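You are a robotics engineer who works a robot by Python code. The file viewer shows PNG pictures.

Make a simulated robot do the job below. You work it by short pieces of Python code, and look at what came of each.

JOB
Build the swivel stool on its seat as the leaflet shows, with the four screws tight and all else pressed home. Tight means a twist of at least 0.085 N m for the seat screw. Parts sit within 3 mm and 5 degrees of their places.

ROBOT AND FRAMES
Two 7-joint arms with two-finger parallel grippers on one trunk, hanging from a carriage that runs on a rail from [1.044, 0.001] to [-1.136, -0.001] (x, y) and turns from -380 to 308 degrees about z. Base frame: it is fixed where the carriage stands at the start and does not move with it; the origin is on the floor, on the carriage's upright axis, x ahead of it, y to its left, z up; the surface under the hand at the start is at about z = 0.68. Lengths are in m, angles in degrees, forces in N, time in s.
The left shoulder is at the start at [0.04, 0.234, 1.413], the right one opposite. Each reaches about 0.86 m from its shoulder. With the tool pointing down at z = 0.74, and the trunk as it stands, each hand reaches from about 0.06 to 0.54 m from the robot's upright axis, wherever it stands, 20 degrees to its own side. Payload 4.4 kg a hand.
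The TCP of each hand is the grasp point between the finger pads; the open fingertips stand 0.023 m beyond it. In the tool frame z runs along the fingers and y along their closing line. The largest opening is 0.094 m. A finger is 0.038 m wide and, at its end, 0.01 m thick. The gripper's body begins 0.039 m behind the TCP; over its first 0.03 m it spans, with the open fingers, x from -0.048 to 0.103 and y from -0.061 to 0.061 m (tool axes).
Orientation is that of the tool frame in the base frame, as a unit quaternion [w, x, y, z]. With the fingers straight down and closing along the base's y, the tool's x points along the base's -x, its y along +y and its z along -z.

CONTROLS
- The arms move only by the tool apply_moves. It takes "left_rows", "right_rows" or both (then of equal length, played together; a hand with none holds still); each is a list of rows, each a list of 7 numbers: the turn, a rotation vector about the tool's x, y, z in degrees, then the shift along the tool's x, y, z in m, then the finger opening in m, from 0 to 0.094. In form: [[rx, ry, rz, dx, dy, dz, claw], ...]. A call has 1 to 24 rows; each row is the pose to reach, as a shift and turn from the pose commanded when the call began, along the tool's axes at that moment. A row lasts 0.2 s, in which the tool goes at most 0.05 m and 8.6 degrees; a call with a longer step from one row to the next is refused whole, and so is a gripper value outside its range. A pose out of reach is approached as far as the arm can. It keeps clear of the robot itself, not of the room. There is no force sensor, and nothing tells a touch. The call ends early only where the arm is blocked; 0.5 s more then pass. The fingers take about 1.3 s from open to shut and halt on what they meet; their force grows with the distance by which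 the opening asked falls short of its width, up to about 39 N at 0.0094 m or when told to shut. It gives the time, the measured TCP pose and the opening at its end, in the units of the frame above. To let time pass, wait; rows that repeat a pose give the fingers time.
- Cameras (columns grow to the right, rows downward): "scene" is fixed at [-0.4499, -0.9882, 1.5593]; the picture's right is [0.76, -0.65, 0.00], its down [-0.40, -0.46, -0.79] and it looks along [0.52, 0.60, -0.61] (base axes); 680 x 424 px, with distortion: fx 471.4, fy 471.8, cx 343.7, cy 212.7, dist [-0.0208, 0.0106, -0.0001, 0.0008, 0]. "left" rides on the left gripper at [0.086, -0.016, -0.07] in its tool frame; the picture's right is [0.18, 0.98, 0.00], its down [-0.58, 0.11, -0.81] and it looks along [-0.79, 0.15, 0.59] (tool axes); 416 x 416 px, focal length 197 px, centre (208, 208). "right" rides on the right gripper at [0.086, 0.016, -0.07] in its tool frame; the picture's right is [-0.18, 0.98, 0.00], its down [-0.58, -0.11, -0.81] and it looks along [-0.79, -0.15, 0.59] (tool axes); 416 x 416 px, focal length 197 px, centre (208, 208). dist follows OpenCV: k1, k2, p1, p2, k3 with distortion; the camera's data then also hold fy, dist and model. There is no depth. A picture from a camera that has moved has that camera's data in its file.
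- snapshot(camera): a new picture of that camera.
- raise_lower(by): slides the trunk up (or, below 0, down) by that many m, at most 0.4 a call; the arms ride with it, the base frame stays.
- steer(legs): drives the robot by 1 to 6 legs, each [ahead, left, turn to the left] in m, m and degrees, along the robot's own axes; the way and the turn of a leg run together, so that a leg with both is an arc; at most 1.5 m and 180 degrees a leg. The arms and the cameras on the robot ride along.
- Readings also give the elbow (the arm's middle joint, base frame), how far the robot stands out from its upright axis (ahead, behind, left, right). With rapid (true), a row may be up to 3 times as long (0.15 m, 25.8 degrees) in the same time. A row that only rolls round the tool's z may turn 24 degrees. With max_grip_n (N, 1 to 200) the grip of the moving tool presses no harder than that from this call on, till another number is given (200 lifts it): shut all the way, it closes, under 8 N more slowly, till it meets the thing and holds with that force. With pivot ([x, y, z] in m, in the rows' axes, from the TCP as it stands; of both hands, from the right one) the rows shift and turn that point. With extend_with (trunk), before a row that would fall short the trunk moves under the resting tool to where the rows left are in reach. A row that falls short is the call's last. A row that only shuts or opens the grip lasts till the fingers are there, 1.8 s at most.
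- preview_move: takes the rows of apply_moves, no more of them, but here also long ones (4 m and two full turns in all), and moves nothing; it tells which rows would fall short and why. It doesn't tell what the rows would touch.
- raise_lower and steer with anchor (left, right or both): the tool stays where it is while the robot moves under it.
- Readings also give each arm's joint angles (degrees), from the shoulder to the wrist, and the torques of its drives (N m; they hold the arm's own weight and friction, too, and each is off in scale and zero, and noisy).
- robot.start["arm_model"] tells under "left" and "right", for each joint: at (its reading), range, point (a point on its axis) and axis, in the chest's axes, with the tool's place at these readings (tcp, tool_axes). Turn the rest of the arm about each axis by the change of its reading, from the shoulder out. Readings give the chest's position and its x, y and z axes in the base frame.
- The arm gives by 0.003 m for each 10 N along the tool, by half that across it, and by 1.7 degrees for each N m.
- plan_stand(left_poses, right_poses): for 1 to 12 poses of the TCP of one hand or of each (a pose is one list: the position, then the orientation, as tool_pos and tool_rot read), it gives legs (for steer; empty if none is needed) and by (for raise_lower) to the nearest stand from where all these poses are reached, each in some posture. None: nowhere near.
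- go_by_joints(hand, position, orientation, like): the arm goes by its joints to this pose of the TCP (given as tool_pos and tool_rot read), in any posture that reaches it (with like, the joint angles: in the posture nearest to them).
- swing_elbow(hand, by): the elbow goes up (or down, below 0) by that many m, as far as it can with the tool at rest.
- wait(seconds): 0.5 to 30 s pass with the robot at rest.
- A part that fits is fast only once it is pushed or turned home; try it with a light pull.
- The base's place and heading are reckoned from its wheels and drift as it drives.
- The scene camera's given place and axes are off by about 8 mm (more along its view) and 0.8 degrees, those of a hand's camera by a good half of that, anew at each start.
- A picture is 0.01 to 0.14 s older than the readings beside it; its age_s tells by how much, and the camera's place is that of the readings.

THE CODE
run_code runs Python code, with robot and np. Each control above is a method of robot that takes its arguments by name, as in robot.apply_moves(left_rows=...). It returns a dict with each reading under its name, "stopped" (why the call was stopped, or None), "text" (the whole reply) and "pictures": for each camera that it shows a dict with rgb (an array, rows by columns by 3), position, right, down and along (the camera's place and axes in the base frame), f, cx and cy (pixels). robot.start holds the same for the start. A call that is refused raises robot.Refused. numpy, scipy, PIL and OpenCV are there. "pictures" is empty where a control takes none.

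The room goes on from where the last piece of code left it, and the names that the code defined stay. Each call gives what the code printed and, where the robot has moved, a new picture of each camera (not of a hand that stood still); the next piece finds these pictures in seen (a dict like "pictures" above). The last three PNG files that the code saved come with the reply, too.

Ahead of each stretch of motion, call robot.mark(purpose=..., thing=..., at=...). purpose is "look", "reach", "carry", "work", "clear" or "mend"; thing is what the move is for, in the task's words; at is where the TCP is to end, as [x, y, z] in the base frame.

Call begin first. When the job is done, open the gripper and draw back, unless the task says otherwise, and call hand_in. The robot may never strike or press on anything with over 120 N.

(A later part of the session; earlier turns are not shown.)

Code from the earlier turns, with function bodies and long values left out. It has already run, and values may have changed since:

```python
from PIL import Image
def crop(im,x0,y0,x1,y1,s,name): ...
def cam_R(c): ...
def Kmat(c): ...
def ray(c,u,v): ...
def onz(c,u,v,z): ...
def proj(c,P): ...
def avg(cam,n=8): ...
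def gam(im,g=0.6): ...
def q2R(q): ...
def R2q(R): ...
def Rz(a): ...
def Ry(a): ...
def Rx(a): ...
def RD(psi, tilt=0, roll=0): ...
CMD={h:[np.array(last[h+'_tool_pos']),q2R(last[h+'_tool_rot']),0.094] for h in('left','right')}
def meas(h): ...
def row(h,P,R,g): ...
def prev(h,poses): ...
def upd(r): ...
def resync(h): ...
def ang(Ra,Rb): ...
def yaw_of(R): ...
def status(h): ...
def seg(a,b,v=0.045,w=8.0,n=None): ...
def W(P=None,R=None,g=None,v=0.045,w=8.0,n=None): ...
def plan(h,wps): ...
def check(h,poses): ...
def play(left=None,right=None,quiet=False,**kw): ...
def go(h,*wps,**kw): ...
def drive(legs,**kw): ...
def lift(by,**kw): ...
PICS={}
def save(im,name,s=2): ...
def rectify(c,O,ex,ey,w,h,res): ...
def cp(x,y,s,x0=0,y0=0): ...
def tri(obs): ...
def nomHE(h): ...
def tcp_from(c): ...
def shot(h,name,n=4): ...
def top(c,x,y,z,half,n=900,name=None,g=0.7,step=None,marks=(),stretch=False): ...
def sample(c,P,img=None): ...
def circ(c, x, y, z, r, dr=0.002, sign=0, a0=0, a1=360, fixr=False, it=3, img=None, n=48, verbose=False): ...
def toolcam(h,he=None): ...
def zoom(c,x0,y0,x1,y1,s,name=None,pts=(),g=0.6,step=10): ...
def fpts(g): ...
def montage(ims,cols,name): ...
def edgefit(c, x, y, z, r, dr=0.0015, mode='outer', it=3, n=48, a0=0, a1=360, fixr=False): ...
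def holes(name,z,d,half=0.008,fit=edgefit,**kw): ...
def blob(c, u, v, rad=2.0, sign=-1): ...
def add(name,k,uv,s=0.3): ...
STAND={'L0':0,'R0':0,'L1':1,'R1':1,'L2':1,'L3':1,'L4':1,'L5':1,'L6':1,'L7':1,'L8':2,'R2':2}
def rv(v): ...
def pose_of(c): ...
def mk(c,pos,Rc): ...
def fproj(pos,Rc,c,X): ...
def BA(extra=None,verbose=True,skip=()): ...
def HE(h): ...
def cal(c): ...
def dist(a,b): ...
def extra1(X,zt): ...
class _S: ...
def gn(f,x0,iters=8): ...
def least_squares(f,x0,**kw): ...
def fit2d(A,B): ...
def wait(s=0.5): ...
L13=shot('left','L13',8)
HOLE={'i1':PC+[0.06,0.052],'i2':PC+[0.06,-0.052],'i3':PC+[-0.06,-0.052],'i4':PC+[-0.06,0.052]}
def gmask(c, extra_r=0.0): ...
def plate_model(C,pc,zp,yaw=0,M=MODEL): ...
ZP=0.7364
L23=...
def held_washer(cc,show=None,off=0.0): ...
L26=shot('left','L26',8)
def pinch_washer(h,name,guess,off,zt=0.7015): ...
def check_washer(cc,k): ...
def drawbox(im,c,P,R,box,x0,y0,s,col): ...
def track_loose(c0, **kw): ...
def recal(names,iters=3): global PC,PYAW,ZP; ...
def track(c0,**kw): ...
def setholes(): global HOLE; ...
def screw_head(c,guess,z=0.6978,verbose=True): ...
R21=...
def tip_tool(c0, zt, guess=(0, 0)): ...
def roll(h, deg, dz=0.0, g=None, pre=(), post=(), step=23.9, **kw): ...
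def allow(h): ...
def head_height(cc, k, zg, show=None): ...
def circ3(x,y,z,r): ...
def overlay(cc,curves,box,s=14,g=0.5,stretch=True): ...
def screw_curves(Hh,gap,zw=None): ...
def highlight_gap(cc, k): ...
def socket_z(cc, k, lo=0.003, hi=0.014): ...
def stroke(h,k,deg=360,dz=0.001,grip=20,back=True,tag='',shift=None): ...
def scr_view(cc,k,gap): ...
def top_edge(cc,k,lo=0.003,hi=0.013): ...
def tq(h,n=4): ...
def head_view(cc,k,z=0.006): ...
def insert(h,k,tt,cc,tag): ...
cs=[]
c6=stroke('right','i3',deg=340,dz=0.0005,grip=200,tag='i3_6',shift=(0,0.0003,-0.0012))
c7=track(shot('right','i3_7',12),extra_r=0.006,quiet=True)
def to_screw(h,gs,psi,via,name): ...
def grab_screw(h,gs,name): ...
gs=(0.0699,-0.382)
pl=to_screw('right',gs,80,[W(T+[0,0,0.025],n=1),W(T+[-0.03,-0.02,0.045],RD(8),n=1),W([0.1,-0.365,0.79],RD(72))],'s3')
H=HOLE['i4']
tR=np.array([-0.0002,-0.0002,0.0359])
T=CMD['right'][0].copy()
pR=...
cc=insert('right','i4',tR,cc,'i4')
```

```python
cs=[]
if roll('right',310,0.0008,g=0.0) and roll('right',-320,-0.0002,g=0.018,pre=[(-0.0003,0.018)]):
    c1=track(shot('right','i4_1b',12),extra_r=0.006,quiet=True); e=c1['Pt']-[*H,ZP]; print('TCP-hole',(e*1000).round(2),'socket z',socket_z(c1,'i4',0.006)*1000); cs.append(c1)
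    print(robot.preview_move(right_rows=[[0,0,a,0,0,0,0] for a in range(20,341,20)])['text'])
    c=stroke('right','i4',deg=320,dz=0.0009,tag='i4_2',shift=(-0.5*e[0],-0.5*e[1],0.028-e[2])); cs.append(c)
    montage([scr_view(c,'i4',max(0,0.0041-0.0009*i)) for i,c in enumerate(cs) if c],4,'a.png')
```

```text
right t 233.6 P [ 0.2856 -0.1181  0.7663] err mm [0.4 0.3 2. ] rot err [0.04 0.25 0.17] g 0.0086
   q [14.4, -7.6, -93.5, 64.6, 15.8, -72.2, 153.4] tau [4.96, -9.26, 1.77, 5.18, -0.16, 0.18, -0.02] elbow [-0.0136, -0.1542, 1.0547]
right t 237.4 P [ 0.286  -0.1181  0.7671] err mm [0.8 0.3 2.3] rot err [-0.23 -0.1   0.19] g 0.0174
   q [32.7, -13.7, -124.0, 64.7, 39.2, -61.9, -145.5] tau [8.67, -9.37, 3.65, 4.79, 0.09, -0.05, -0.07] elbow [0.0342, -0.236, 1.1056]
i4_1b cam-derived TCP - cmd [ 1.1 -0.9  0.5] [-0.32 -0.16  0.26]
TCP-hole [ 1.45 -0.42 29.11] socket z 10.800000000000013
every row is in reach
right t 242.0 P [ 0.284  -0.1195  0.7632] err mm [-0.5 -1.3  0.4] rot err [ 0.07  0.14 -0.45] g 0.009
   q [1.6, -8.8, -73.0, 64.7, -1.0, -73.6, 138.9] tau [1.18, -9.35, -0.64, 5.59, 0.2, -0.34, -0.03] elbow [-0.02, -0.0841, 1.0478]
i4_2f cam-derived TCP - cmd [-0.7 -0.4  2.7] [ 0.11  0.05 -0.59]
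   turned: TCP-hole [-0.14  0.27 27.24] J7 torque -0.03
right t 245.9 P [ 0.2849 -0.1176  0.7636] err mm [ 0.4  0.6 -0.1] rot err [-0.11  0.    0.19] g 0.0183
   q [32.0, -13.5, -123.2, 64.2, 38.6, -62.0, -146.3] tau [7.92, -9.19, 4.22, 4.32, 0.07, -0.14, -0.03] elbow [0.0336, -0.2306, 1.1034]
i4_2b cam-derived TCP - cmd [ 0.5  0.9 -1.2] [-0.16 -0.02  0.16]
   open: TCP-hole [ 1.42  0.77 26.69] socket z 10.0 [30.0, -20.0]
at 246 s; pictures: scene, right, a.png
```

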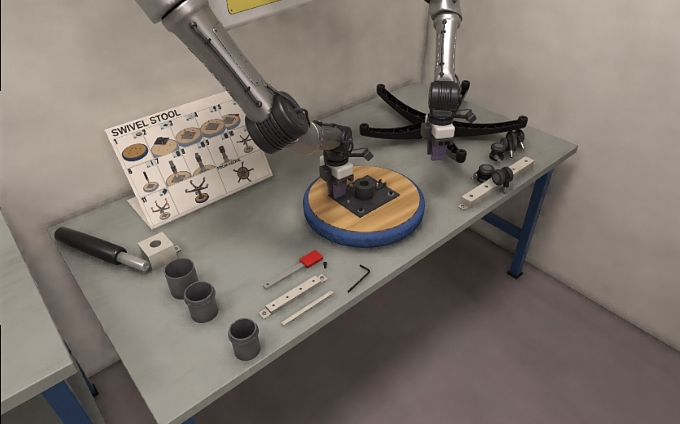

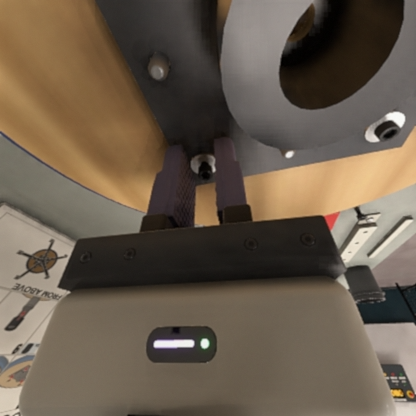

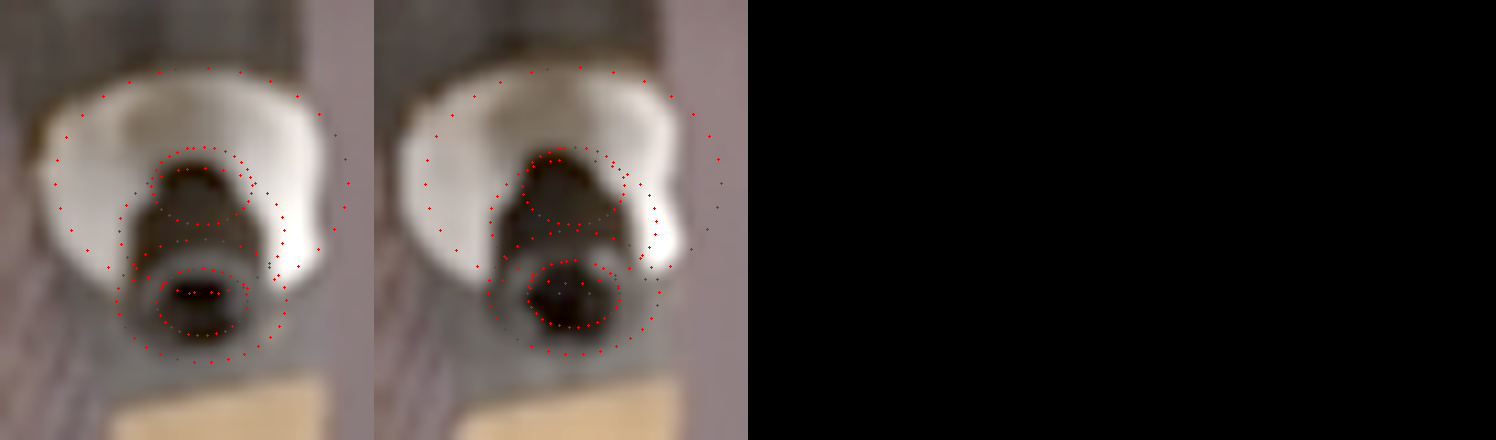

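```python
cs=[]
for i in range(4):
    c=stroke('right','i4',deg=320,dz=0.0009 if i<3 else 0.0004,grip=20 if i<3 else 200,tag='i4_%d'%(i+3),shift=(-0.0002,0,0.0005) if i==0 else None)
    if c is None: break
    cs.append(c)
if len(cs)==4:
    roll('right',200,0.0,g=0.0,pre=[(0.0,0.0)],max_grip_n=200)
    go('right',W(g=0.018,n=1),quiet=True)
    c7=track(shot('right','i4_7',12),extra_r=0.006,quiet=True); print(socket_z(c7,'i4',0.005)*1000); cs.append(c7)
montage([scr_view(c,'i4',0) for c in cs],5,'a.png')
```

```text
right t 250.5 P [ 0.2845 -0.1176  0.7636] err mm [0.2 0.6 0.3] rot err [-0.03  0.11 -0.09] g 0.0089
   q [1.8, -9.0, -73.4, 64.2, -0.9, -73.4, 138.8] tau [1.5, -10.18, -0.6, 6.11, 0.19, -0.46, -0.04] elbow [-0.0177, -0.0847, 1.0489]
i4_3f cam-derived TCP - cmd [0.4 0.3 1.7] [ 0.01  0.02 -0.1 ]
   turned: TCP-hole [ 0.38  0.65 26.68] J7 torque -0.04
right t 254.5 P [ 0.2844 -0.117   0.7643] err mm [0.1 1.2 0.1] rot err [-0.34  0.01  0.3 ] g 0.0175
   q [32.1, -13.2, -123.1, 64.9, 38.3, -62.4, -146.0] tau [8.75, -9.94, 3.86, 4.89, 0.08, -0.19, -0.07] elbow [0.0327, -0.2348, 1.1019]
i4_3b cam-derived TCP - cmd [0.8 0.4 0.6] [-0.37  0.03  0.27]
   open: TCP-hole [-0.36  0.56 28.14] socket z 9.1 [180.0, -30.0]
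right t 258.5 P [ 0.2846 -0.1176  0.7638] err mm [0.3 0.6 0.5] rot err [-0.29  0.15 -0.2 ] g 0.0085
   q [1.1, -9.1, -72.2, 64.5, -2.0, -73.7, 138.1] tau [1.55, -9.82, -0.49, 6.33, 0.09, -0.5, -0.06] elbow [-0.0158, -0.0806, 1.0459]
i4_4f cam-derived TCP - cmd [-0.3 -0.4  1.4] [-0.07  0.16 -0.3 ]
   turned: TCP-hole [ 0.58  0.79 27.24] J7 torque -0.06
right t 262.6 P [ 0.2843 -0.1174  0.7642] err mm [ 0.   0.8 -0. ] rot err [-0.22  0.12  0.07] g 0.0176
   q [31.5, -12.9, -122.1, 64.6, 37.7, -62.7, -146.7] tau [8.78, -10.14, 3.64, 4.57, 0.05, -0.04, -0.06] elbow [0.0285, -0.233, 1.0965]
i4_4b cam-derived TCP - cmd [ 0.1 -0.9  0.2] [-0.23 -0.06  0.07]
   open: TCP-hole [-0.54  0.45 27.86] socket z 8.2 [180.0, -30.0]
right t 266.7 P [ 0.285  -0.1174  0.7635] err mm [0.7 0.8 0.2] rot err [-0.03  0.11 -0.34] g 0.0091
   q [2.1, -8.9, -73.8, 64.2, -0.4, -73.5, 139.3] tau [2.25, -9.23, -0.53, 5.92, 0.1, -0.31, -0.03] elbow [-0.0191, -0.0867, 1.0486]
i4_5f cam-derived TCP - cmd [1.  1.  0.7] [ 0.1  -0.04 -0.36]
   turned: TCP-hole [ 0.75  0.81 26.95] J7 torque -0.03
right t 270.6 P [ 0.2842 -0.1172  0.7634] err mm [-0.1  1.  -0.8] rot err [0.   0.11 0.41] g 0.0177
   q [31.3, -12.9, -121.9, 64.3, 37.7, -62.6, -147.4] tau [7.99, -9.84, 4.13, 4.52, 0.09, -0.1, -0.02] elbow [0.0286, -0.2302, 1.0987]
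i4_5b cam-derived TCP - cmd [-0.3 -0.4  0.8] [ 0.05 -0.    0.35]
   open: TCP-hole [ 0.27  0.94 27.25] socket z 7.4 [170.0, -30.0]
right t 274.9 P [ 0.2838 -0.118   0.7642] err mm [-0.5  0.2  0.4] rot err [-0.1   0.33 -0.2 ] g 0.0086
   q [1.6, -9.1, -72.9, 64.2, -1.3, -73.7, 138.6] tau [1.82, -10.92, -0.63, 7.33, 0.2, 0.18, -0.14] elbow [-0.0162, -0.0823, 1.0489]
i4_6f cam-derived TCP - cmd [-0.6 -0.9 -0.7] [ 0.06  0.21 -0.27]
   turned: TCP-hole [ 0.07  0.36 26.7 ] J7 torque -0.14
right t 278.7 P [ 0.2847 -0.1186  0.7651] err mm [ 0.4 -0.4  0.9] rot err [-0.12 -0.11  0.19] g 0.0177
   q [31.9, -13.1, -122.6, 64.6, 38.1, -62.3, -146.5] tau [8.55, -9.83, 3.58, 4.99, 0.08, -0.22, -0.08] elbow [0.0326, -0.2336, 1.0994]
i4_6b cam-derived TCP - cmd [ 0.8 -1.8  1.8] [-0.13 -0.19  0.14]
   open: TCP-hole [ 0.7  -0.45 27.89] socket z 6.9 [180.0, -30.0]
right t 281.6 P [ 0.283  -0.1178  0.7652] err mm [-1.3  0.4  1. ] rot err [-0.15  0.39 -0.07] g 0.0085
   q [2.4, -8.7, -74.4, 64.8, -0.1, -74.2, 19.6] tau [2.68, -9.88, -0.18, 5.8, 0.14, 0.0, 0.07] elbow [-0.0171, -0.0894, 1.0462]
i4_7 cam-derived TCP - cmd [0.3 1.9 0.4] [-0.09  0.39 -0.26]
6.400000000000004
at 282 s; pictures: scene, right, a.png
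```

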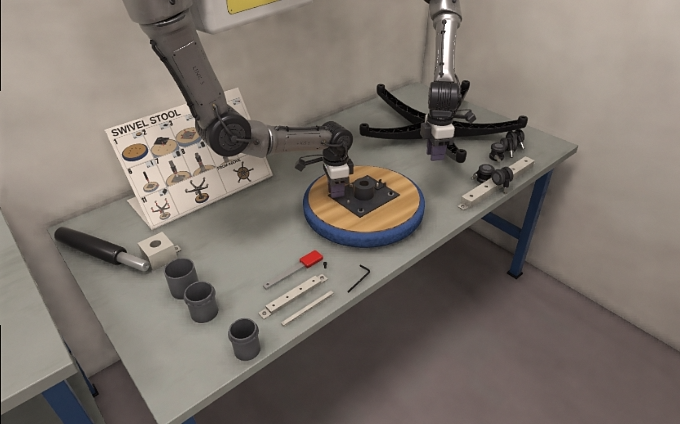

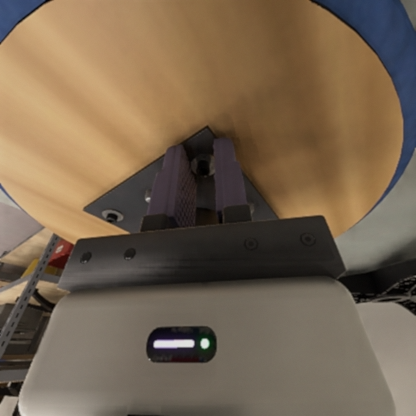

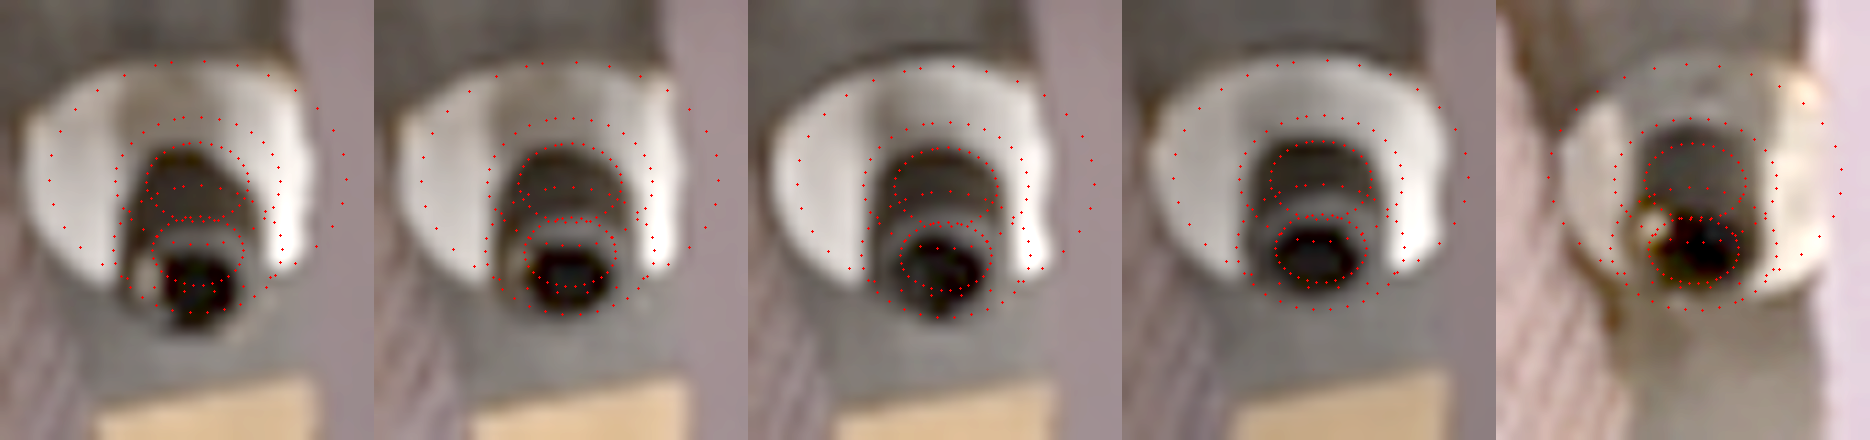

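```python
T=CMD['right'][0].copy(); gs=(0.102,-0.2848)
pR=plan('right',[W(T+[0,0,0.025],n=1),W(T+[-0.03,0,0.06],RD(-32),n=1),W([-0.25,-0.07,0.89],RD(-64),0.075)])
pL=to_screw('left',gs,-70,[W([0.40,-0.30,0.86],RD(220)),W([0.15,-0.29,0.80],RD(283),0.022)],'s2')
print(len(pR),check('right',pR))
play(left=pL,right=pR,max_grip_n=20)
res=grab_screw('left',gs,'s2'); zoom(PICS['s2c'],175,130,235,190,10,'b.png',g=0.5)
```

```text
22 every row is in reach
14 every row is in reach
left t 287.3 P [ 0.1011 -0.2849  0.732 ] err mm [-0.9 -0.1 -1. ] rot err [ 0.09 -0.07  0.11] g 0.0224
   q [16.7, -2.3, -74.0, 57.0, 17.1, -65.0, 76.1] tau [9.68, -8.01, 4.17, 5.24, 0.1, 0.19, -0.09] elbow [0.332, -0.123, 1.0617]
right t 287.3 P [-0.2521 -0.0678  0.8922] err mm [-2.1  2.2  2.2] rot err [-0.06 -0.1   0.4 ] g 0.075
   q [-39.5, 73.7, -51.2, 123.8, -2.4, -46.3, 65.2] tau [-3.31, 10.68, -0.57, 4.64, 0.02, -0.15, -0.06] elbow [-0.4645, -0.0749, 1.3055]
s2 cam-derived TCP - cmd [-1.6 -0.4 -0.6] [ 0.2  -0.05  0.12]
circle 0.1030 -0.2853 r 0.0047 res 0.04
shift [ 2.29768838 -0.22143358  0.        ] -0.0008109047293903826
s2g cam-derived TCP - cmd [-2.8  0.6  0.2] [ 0.28 -0.06  0.12]
circle 0.1019 -0.2856 r 0.0047 res 0.04
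head in tool [-0.45 -0.47 18.24]
left t 289.5 P [ 0.1029 -0.2858  0.7156] err mm [-1.  -0.7 -0.6] rot err [ 0.09 -0.07  0.04] g 0.0087
   q [16.7, -3.9, -73.8, 51.6, 17.2, -61.3, 74.9] tau [10.1, -7.93, 4.03, 4.95, 0.1, 0.13, -0.01] elbow [0.3192, -0.1234, 1.0589]
s2c cam-derived TCP - cmd [-2.4  0.7  0.2] [ 0.28 -0.06  0.12]
tip [-1.3210403   0.20056434 36.51446234]
at 290 s; pictures: scene, right, left, a.png, b.png
```

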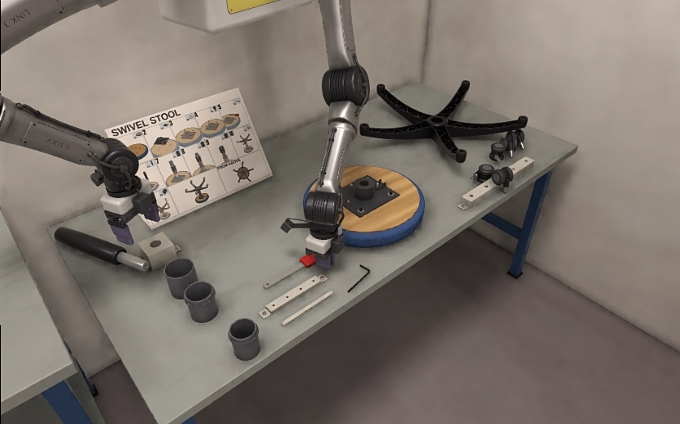

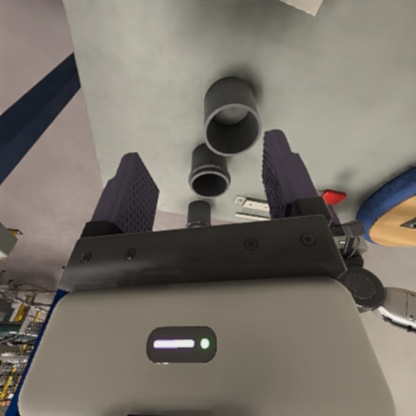

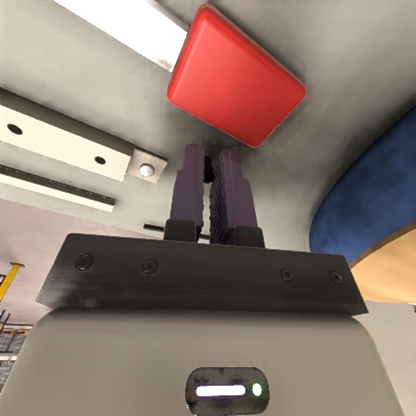

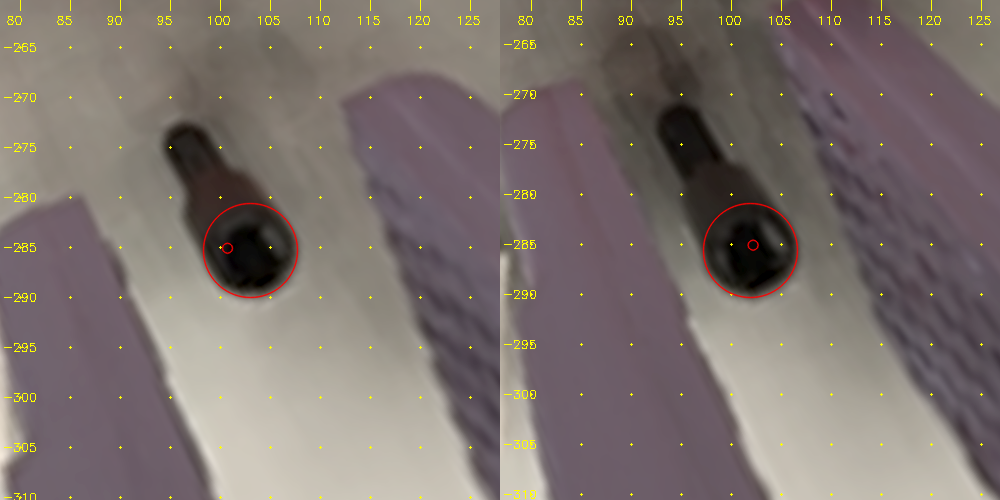

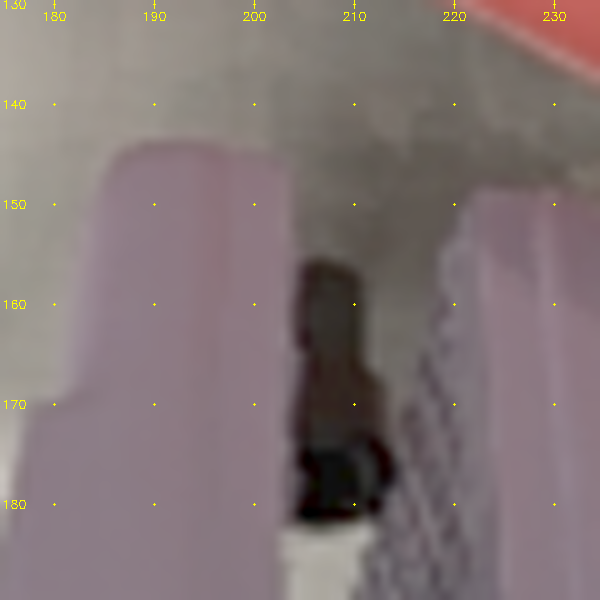

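```python
R23=shot('right','R23',8); STAND['R23']=2
H=HOLE['i1']; tL=np.array([-0.0005,0.0001,0.0362]); T=CMD['left'][0].copy()
robot.mark(purpose='carry',thing='seat screw',at=[*H,0.768])
pL=plan('left',[W(T+[0,0,0.02],n=1),W(T+[0.006,0.003,0.062],RD(-65),n=1),W([0.17,-0.24,0.82],RD(-45)),W([0.37,-0.125,0.828],RD(12)),W([H[0]-0.003,H[1],0.81],RD(20),n=1),W([*H,0.79],n=1),W([*H,0.778],n=2),W(n=1)])
print(len(pL),check('left',pL))
play(left=pL)
cc=track(shot('left','i1_h',10),extra_r=0.006,name='b.png')
cc=insert('left','i1',tL,cc,'i1')
montage([zoom(PICS['i1_h'],175,130,235,190,10,g=0.5),zoom(PICS['i1_in'],175,130,235,190,10,g=0.5)],2,'a.png'); print(allow('left'))
print(robot.preview_move(left_rows=[[0,0,a,0,0,0,0] for a in range(20,361,20)])['text'])
```

```text
R23 cam-derived TCP - cmd [-3.2  0.9  2.9] [0.1  0.02 0.14]
18 every row is in reach
left t 293.5 P [ 0.4036 -0.119   0.7764] err mm [-0.7 -0.1 -1.6] rot err [-0.05 -0.36 -0.19] g 0.0087
   q [-20.5, 36.3, -37.0, 102.0, 14.7, -63.7, 141.9] tau [0.21, 6.36, 4.57, 5.25, 0.1, 0.14, -0.02] elbow [0.5454, 0.1239, 1.111]
i1_h cam-derived TCP - cmd [-1.8  0.5 -0.2] [-0.1  -0.27 -0.12]
track shift [-0.16 -1.57  0.71  0.08 -0.01  0.04] sd [0.1  0.15 0.16] {0: (58, 0.0, 0.1), 1: (33, 0.01, 0.19), 2: (21, -0.02, 0.11)} TCP [ 402.86 -120.13  777.88] -cmd [-1.44 -1.19 -0.12]
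tip-hole [-0.8  -0.92  3.36]
i1_0 cam-derived TCP - cmd [-1.4  0.9  0.6] [-0.08 -0.22 -0.04]
tip-hole [0.42 0.82 1.16]
i1_1 cam-derived TCP - cmd [-1.2  0.9  0.7] [-0.02 -0.17 -0.14]
tip-hole [-0.37  0.16  1.07]
left t 296.0 P [ 0.4037 -0.1184  0.7669] err mm [-1.4  0.6  0.7] rot err [-0.07 -0.25 -0.08] g 0.0088
   q [-20.1, 35.4, -37.2, 99.6, 14.6, -62.2, 141.2] tau [0.32, 6.14, 4.25, 4.13, -0.1, 0.23, 0.0] elbow [0.537, 0.1184, 1.1073]
i1_in cam-derived TCP - cmd [-2.8  0.3  0.4] [-0.14 -0.05 -0.06]
track shift [-0.04 -0.78  0.51  0.04 -0.01  0.25] sd [0.1  0.13 0.14] {0: (57, 0.0, 0.09), 1: (28, 0.0, 0.2), 2: (21, -0.09, 0.22)} TCP [ 402.76 -118.96  767.34] -cmd [-2.29  0.04  1.13]
inserted: tip-hole [-1.    0.2  -7.19]
[360.0, -90.0]
every row is in reach
at 296 s; pictures: scene, left, b.png, a.png
```

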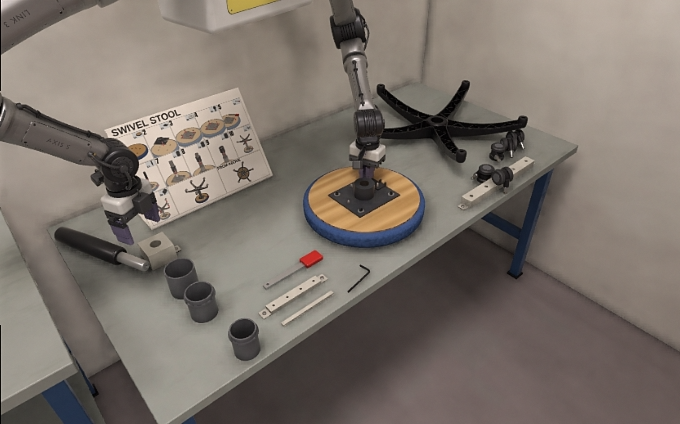

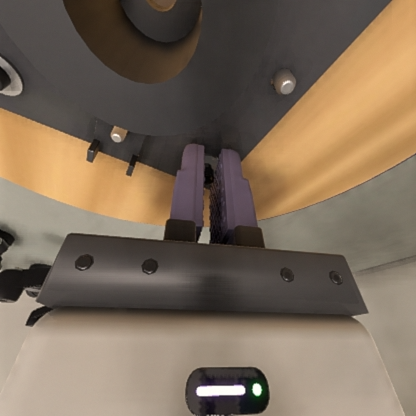

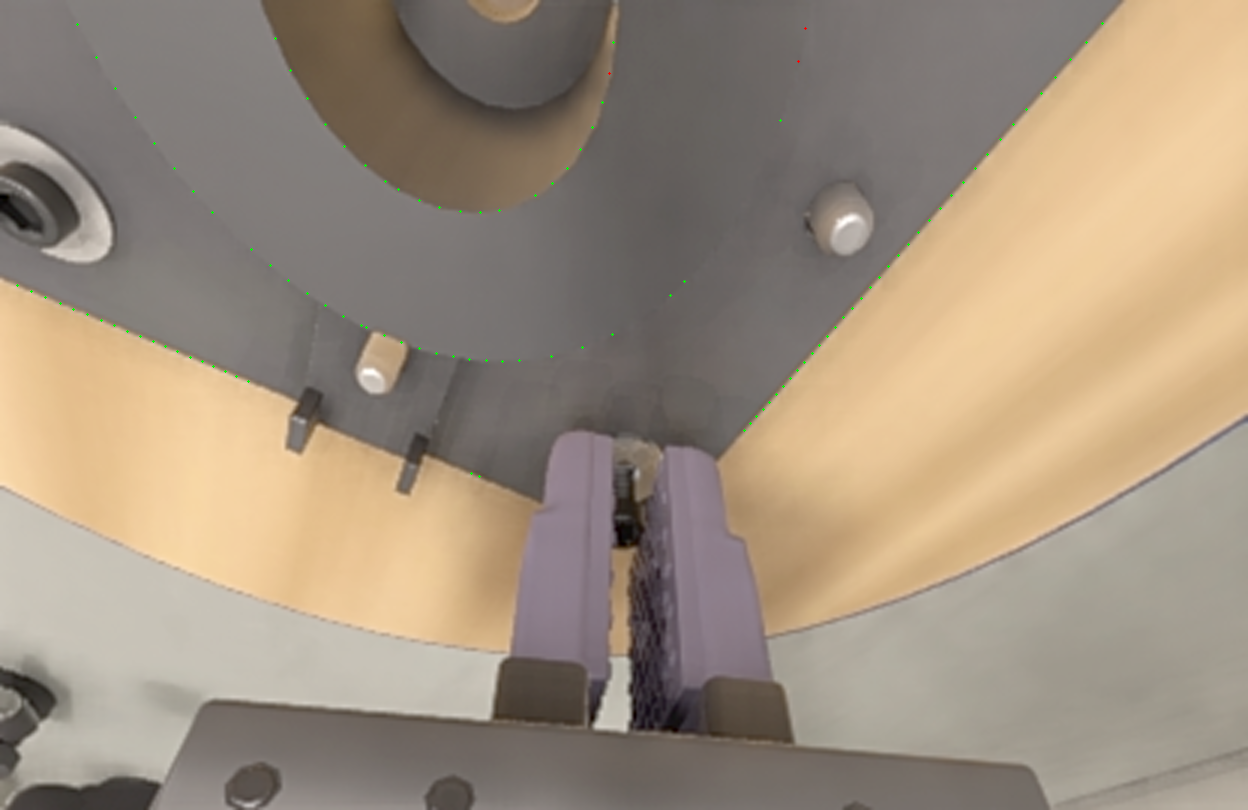

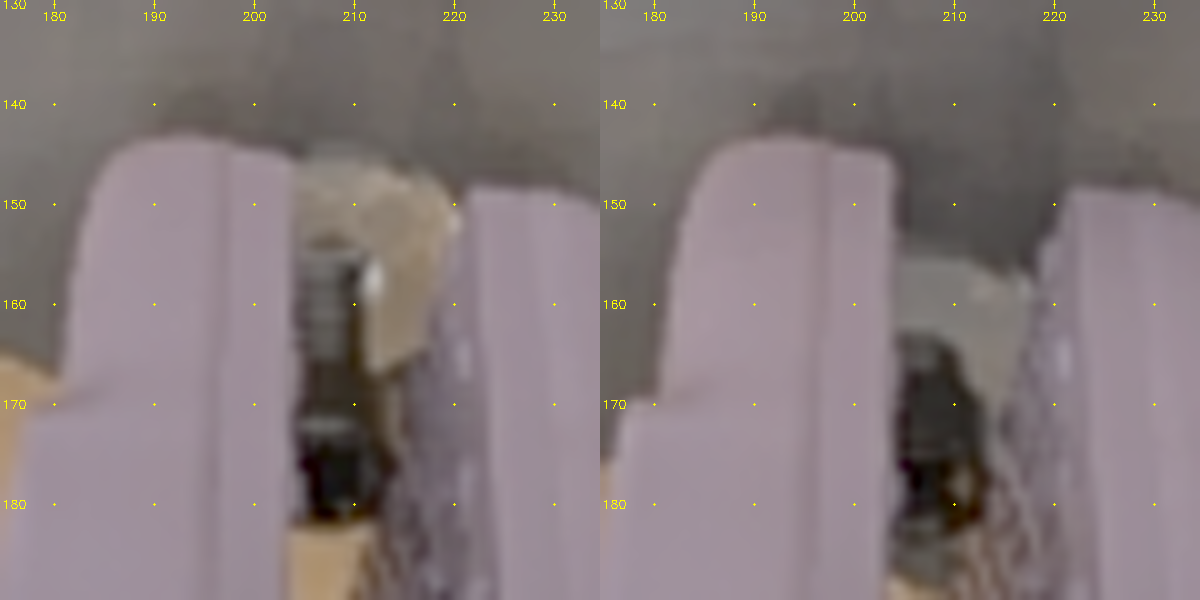

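```python
cs=[]
if roll('left',360,0.001,g=0.0,pre=[(0.0006,0.0)]) and roll('left',-360,0.0,g=0.018,pre=[(-0.0003,0.018)]):
    c1=track(shot('left','i1_1b',12),extra_r=0.006,quiet=True); e=c1['Pt']-[*H,ZP]; print('TCP-hole',(e*1000).round(2),'socket z',socket_z(c1,'i1',0.006)*1000); cs.append(c1)
    c=stroke('left','i1',deg=360,dz=0.001,tag='i1_2',shift=(-0.5*e[0],-0.5*e[1],0.0278-e[2])); cs.append(c)
    montage([scr_view(c,'i1',max(0,0.004-0.001*i)) for i,c in enumerate(cs) if c],2,'a.png')
```

```text
left t 299.9 P [ 0.4043 -0.119   0.7669] err mm [-0.8 -0.   2.3] rot err [-0.04  0.23 -0.08] g 0.009
   q [44.3, 39.9, -133.9, 99.4, 15.0, -44.2, -148.1] tau [9.98, 4.45, 3.46, 1.88, 0.02, 0.15, -0.09] elbow [0.6075, -0.1541, 1.181]
left t 304.2 P [ 0.4054 -0.1189  0.7643] err mm [ 0.3  0.1 -0.6] rot err [-0.11 -0.02  0.15] g 0.0175
   q [-30.3, 12.4, -7.7, 99.1, 7.2, -67.2, 110.4] tau [-1.51, 2.27, 2.73, 5.48, -0.02, 0.17, -0.03] elbow [0.4034, 0.1699, 1.0805]
i1_1b cam-derived TCP - cmd [-0.1 -0.6  0.8] [-0.24 -0.    0.31]
TCP-hole [-0.28 -0.03 28.24] socket z 9.80000000000001
left t 309.2 P [ 0.405  -0.118   0.7635] err mm [-0.2  1.   0. ] rot err [-0.02  0.11 -0.42] g 0.0082
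   q [44.3, 39.6, -134.3, 98.7, 15.1, -43.7, -148.2] tau [9.82, 5.64, 2.87, 2.95, 0.2, 0.07, 0.01] elbow [0.606, -0.1532, 1.1817]
i1_2f cam-derived TCP - cmd [-1.   0.7  0.5] [-0.04  0.23 -0.45]
   turned: TCP-hole [-0.53  0.32 27.18] J7 torque 0.01
left t 313.9 P [ 0.4045 -0.1174  0.7653] err mm [-0.7  1.6  0.8] rot err [-0.06  0.34  0.39] g 0.0177
   q [-30.4, 13.0, -8.0, 99.1, 7.9, -67.1, 110.9] tau [-1.79, 1.97, 3.31, 5.37, -0.1, 0.15, 0.03] elbow [0.4041, 0.1727, 1.0827]
i1_2b cam-derived TCP - cmd [-1.5  2.9  1.1] [0.05 0.41 0.38]
   open: TCP-hole [-0.35  1.46 28.31] socket z 9.2 [360.0, -70.0]
at 314 s; pictures: scene, left, a.png
```

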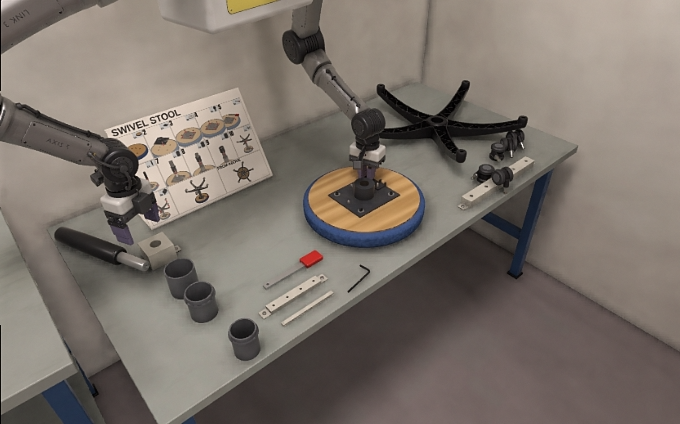

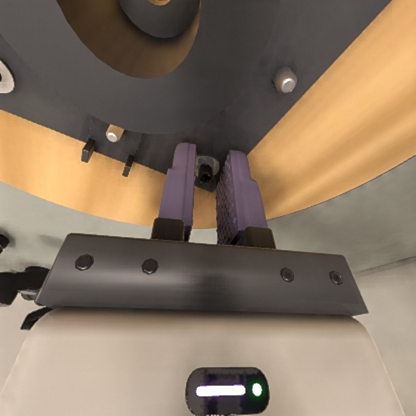

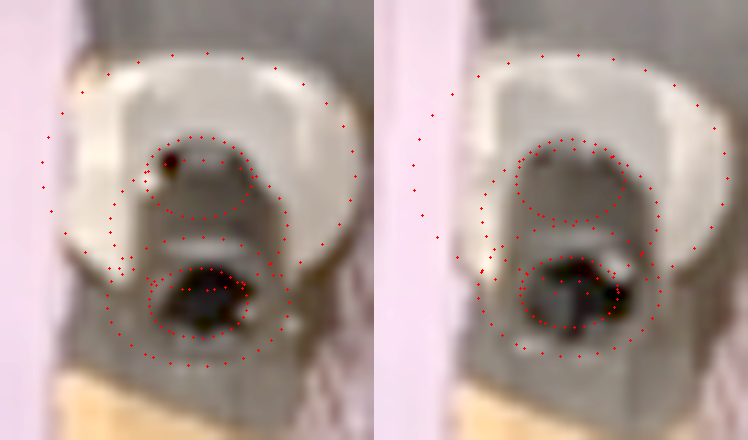

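```python
cs=[]
for i in range(3):
    c=stroke('left','i1',deg=360,dz=0.001 if i<2 else 0.0007,grip=20 if i<2 else 200,tag='i1_%d'%(i+3),shift=(0.0003,-0.0006,-0.0002) if i==0 else None)
    if c is None: break
    cs.append(c)
if len(cs)==3:
    roll('left',300,0.0,g=0.0,pre=[(0.0,0.0)],max_grip_n=200)
    go('left',W(g=0.018,n=1),quiet=True)
    c7=track(shot('left','i1_7',12),extra_r=0.006,quiet=True); print(socket_z(c7,'i1',0.005)*1000); cs.append(c7)
montage([scr_view(c,'i1',0) for c in cs],4,'a.png')
```

```text
left t 319.3 P [ 0.4049 -0.118   0.7638] err mm [-0.6  1.6  0.5] rot err [ 0.32  0.17 -0.42] g 0.0088
   q [43.9, 39.9, -133.6, 98.6, 15.6, -43.7, -149.2] tau [10.98, 6.89, 3.25, 1.67, 0.04, -0.5, -0.04] elbow [0.6061, -0.1523, 1.1799]
i1_3f cam-derived TCP - cmd [-0.6  2.3  0. ] [ 0.23  0.27 -0.41]
   turned: TCP-hole [-0.4   0.31 27.07] J7 torque -0.04
left t 323.6 P [ 0.4049 -0.1181  0.7641] err mm [-0.6  1.5 -0.2] rot err [0.23 0.04 0.28] g 0.0176
   q [-30.1, 12.6, -7.9, 98.8, 7.5, -67.4, 110.7] tau [-1.44, 2.08, 2.59, 5.59, 0.05, 0.09, 0.01] elbow [0.4033, 0.17, 1.077]
i1_3b cam-derived TCP - cmd [-2.   0.6  0.2] [0.11 0.13 0.3 ]
   open: TCP-hole [-0.7   0.01 27.35] socket z 8.1 [360.0, -70.0]
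left t 328.1 P [ 0.4047 -0.118   0.7633] err mm [-0.8  1.6  0. ] rot err [ 0.21  0.15 -0.19] g 0.0086
   q [43.9, 39.8, -133.7, 98.6, 15.6, -43.9, -148.8] tau [10.92, 5.07, 3.6, 2.71, 0.07, -0.12, -0.06] elbow [0.6079, -0.1506, 1.1801]
i1_4f cam-derived TCP - cmd [-1.5  1.2  0.2] [ 0.06  0.02 -0.1 ]
   turned: TCP-hole [-0.59  0.28 26.51] J7 torque -0.06
left t 332.4 P [ 0.4056 -0.1196  0.7634] err mm [ 0.1 -0.  -0.9] rot err [0.21 0.15 0.39] g 0.0176
   q [-30.0, 12.9, -8.2, 98.7, 7.7, -67.2, 111.1] tau [-1.35, 2.25, 3.34, 5.06, 0.09, 0.22, -0.03] elbow [0.4015, 0.1706, 1.0809]
i1_4b cam-derived TCP - cmd [-0.4  1.2 -0.4] [-0.01  0.22  0.49]
   open: TCP-hole [-0.45 -0.02 27.36] socket z 6.7 [360.0, -70.0]
left t 336.8 P [ 0.4048 -0.1187  0.7624] err mm [-0.7  0.9 -1.2] rot err [ 0.21  0.15 -0.3 ] g 0.0083
   q [44.0, 39.9, -133.7, 98.7, 15.6, -43.9, -148.9] tau [12.24, 5.41, 4.02, 2.08, -0.13, -0.3, -0.11] elbow [0.6043, -0.1498, 1.1807]
i1_5f cam-derived TCP - cmd [-0.7  1.9  0.3] [ 0.17  0.1  -0.11]
   turned: TCP-hole [-0.66  0.33 26.51] J7 torque -0.11
left t 341.1 P [ 0.404  -0.1178  0.7645] err mm [-1.5  1.8  0.2] rot err [-0.11 -0.02  0.39] g 0.0182
   q [-30.3, 12.7, -7.9, 99.0, 7.4, -67.1, 110.9] tau [-1.98, 2.63, 3.18, 5.5, -0.04, 0.03, -0.05] elbow [0.4055, 0.1705, 1.0819]
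i1_5b cam-derived TCP - cmd [-1.6  0.6  0.1] [-0.23  0.1   0.48]
   open: TCP-hole [-0.59  0.37 27.6 ] socket z 6.0 [360.0, -70.0]
left t 345.0 P [ 0.4036 -0.12    0.7662] err mm [-1.9 -0.4  1.9] rot err [-0.15  0.18 -0.14] g 0.0083
   q [29.8, 46.8, -111.5, 99.2, 17.7, -48.1, -107.1] tau [7.54, 7.98, 4.07, 1.84, -0.11, -0.28, -0.07] elbow [0.6284, -0.0817, 1.165]
i1_7 cam-derived TCP - cmd [-1.  -0.7  0.6] [ 0.14 -0.14 -0.22]
6.200000000000003
at 346 s; pictures: scene, left, a.png
```

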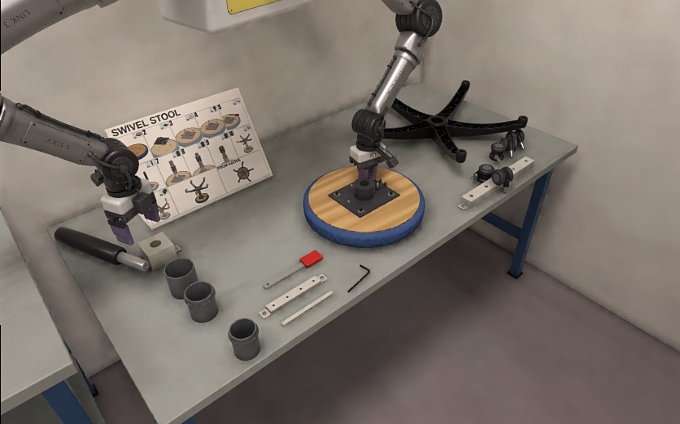

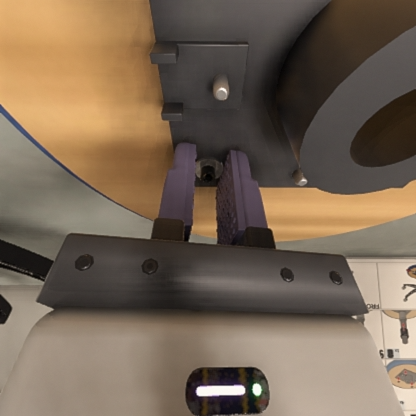

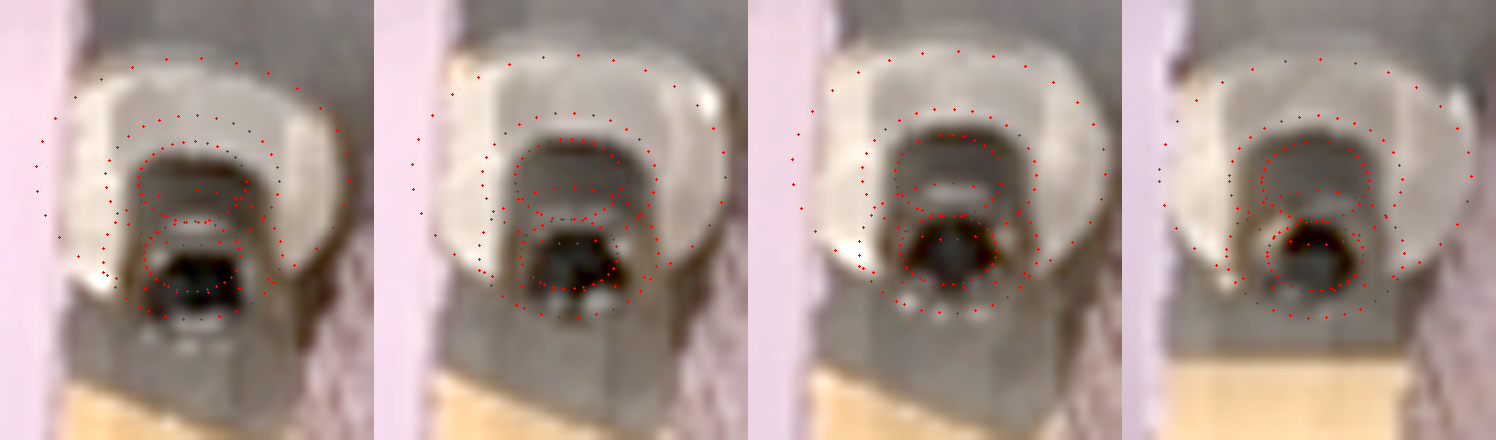

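```python
c23=track(L23,quiet=True); cI=track(PICS['i1_5b'],extra_r=0.006,quiet=True); c13=track(L13,extra_r=0,quiet=True); c26=track(L26,extra_r=0,quiet=True)
print('pin top',tri([(c23,cp(741,274,3)),(c7,(222.2,95.0)),(cI,(114.0,136))]))
ims=[top(c,0.408,-0.171,ZP+0.003,0.028,500) for c in(c23,c7,c26)]
ims+=[zoom(PICS['i1_7'],140,30,265,130,4),zoom(PICS['i1_5b'],70,110,170,190,5),zoom(L23,200,20,325,145,4)]
montage(ims,3,'a.png')
c=cal(R21); top(c,0.035,-0.24,0.686,0.11,1200,'b.png')
```

```text
pin top (array([ 0.39902383, -0.17112009,  0.75211858]), [array([-0.8, -1.2]), array([ 0.4, -1.7]), array([0.3, 1.7])])
at 346 s; pictures: a.png, b.png
```

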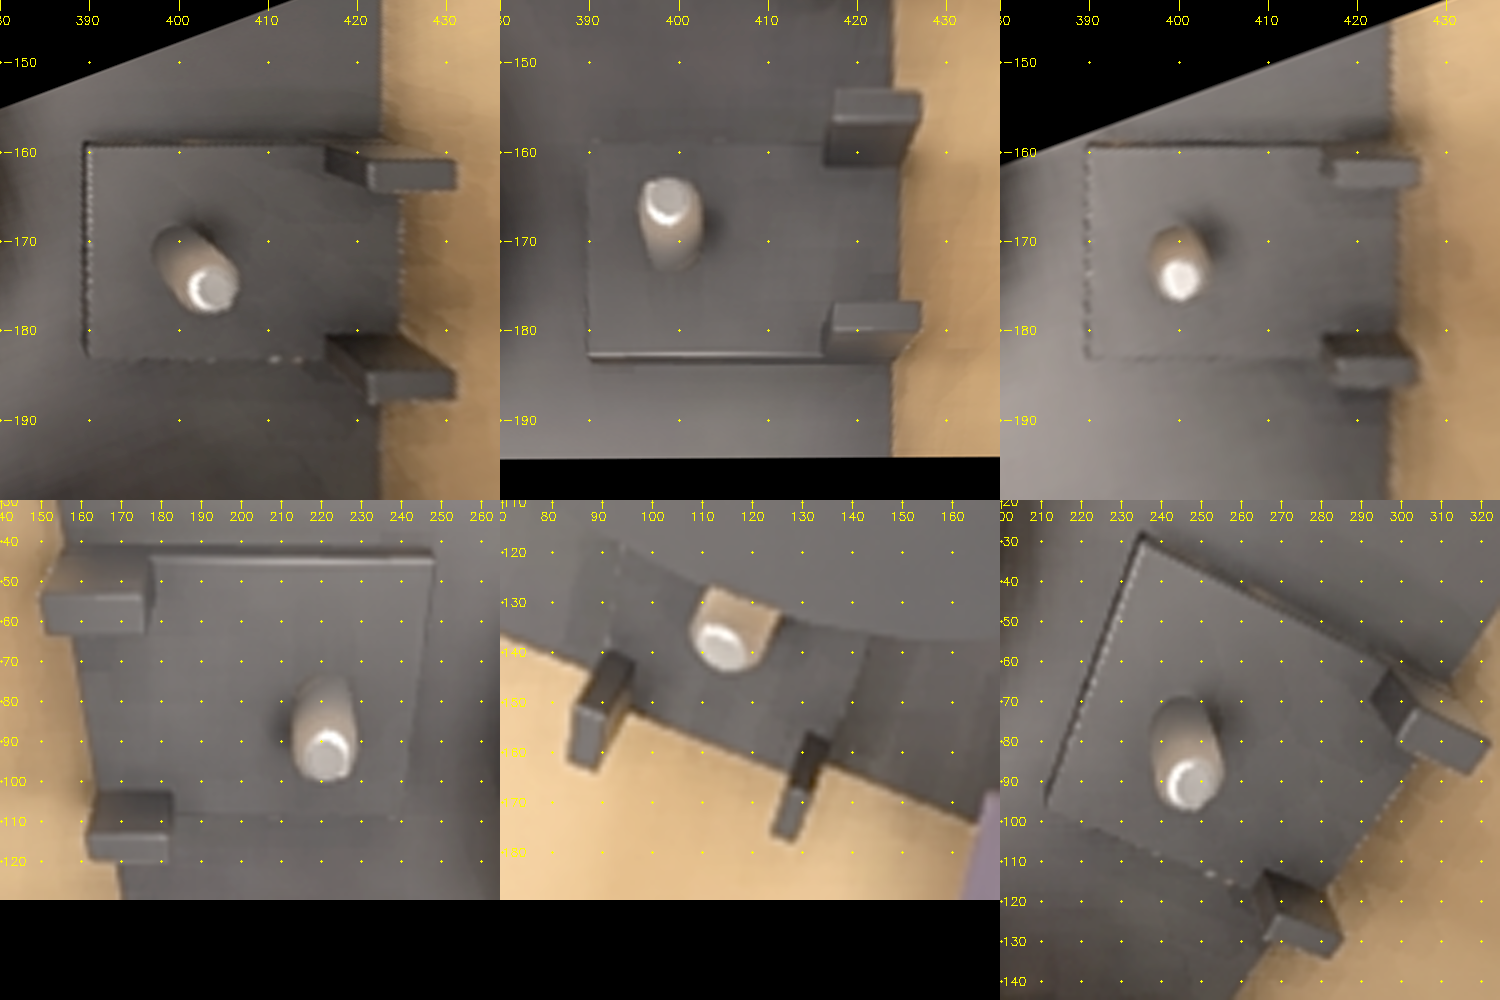

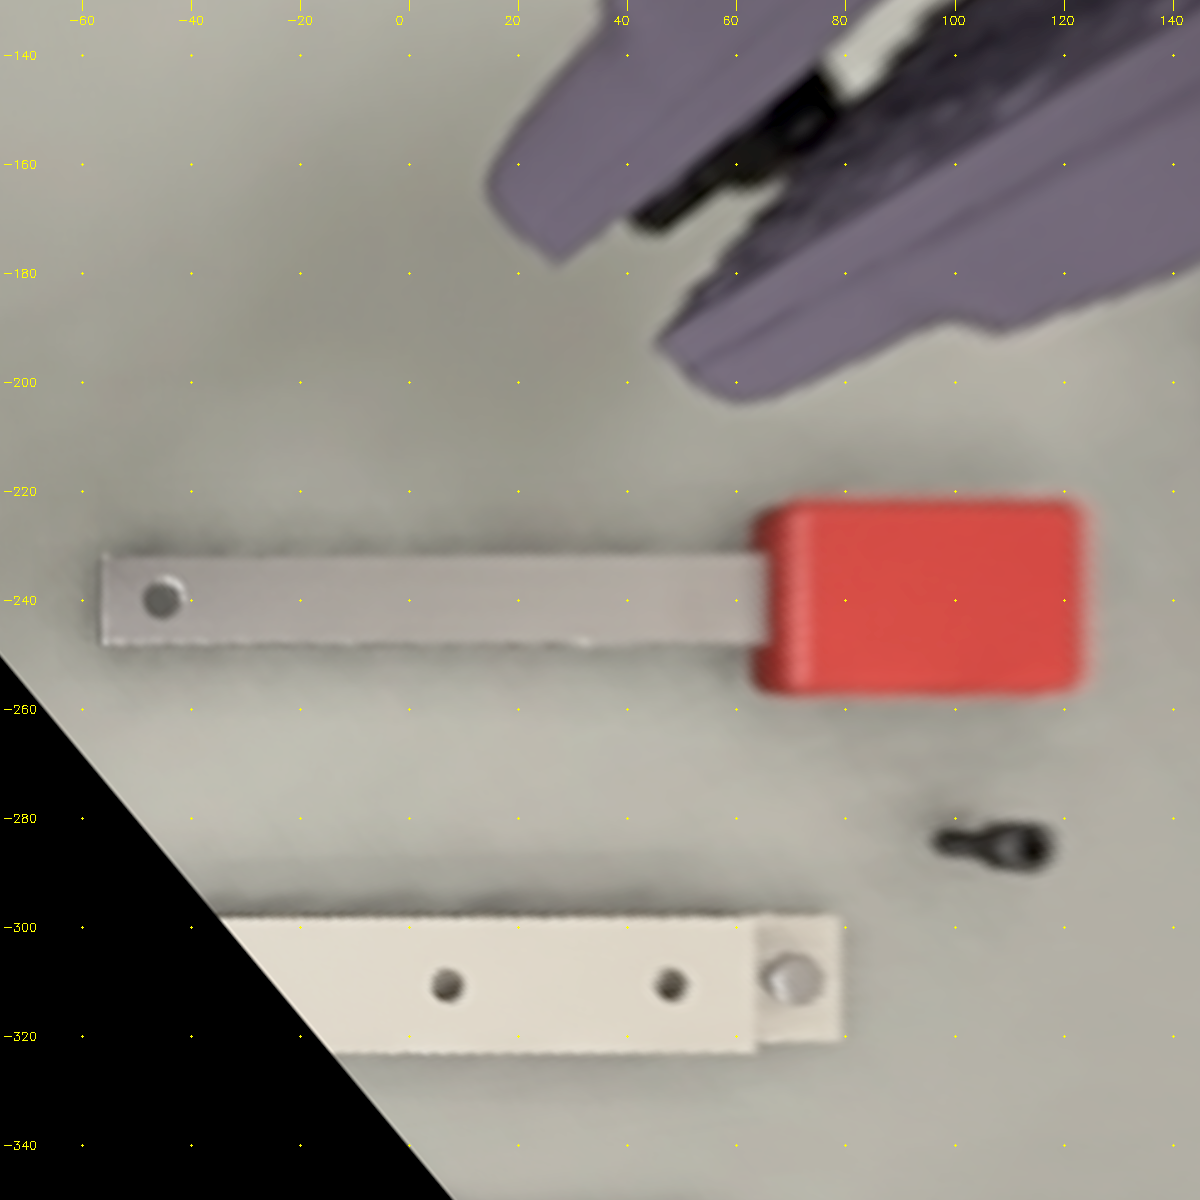

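```python
T=CMD['left'][0].copy(); G=np.array([0.005,-0.240])
robot.mark(purpose='reach',thing='lever',at=[*G,0.7045])
def mkpl(w): return plan('left',[W(T+[0,0,0.025],n=1),W(T+[-0.01,0,0.06],RD(95),n=2),W([0.24,-0.17,0.825],RD(215),0.03,w=w),W([0.03,-0.235,0.79],RD(345),0.034,w=w),W([*G,0.755],RD(360),n=2),W([*G,0.728],n=2),W(n=1)])
pl=mkpl(20); print(len(pl),check('left',pl))
try: play(left=pl,max_grip_n=200)
except robot.Refused as e: print('refused',e); play(left=mkpl(8),max_grip_n=200)
L40=shot('left','L40',8); c=cal(L40); STAND['L40']=2
top(c,0.0,-0.24,0.686,0.07,1000,'a.png')
```

```text
21 left hand would fall short: row 12, 13, 14, 15, 16, 17, 18, 19, 20, 21 (row 12: joint 3, 7 at its end (1 is at the shoulder); short by 0.007 m and 61.0 degrees; the last pose is in reach with the trunk moved by -0.05 m; with extend_with the robot looks for a place from which the rows are in reach)
refused row 4 steps farther than a row can; nothing moved
left t 356.7 P [ 0.0107 -0.2394  0.7639] err mm [ 5.7  0.6 35.9] rot err [-0.11  0.23 -3.44] g 0.0337
   q [25.2, -9.8, -99.5, 57.9, 29.1, -66.1, 164.4] tau [9.08, -11.28, 5.39, 4.42, 0.02, 0.2, -0.09] elbow [0.2866, -0.1656, 1.0819]
L40 cam-derived TCP - cmd [ 4.3  0.4 36.9] [-0.17  0.17 -3.4 ]
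at 357 s; pictures: scene, left, a.png
```

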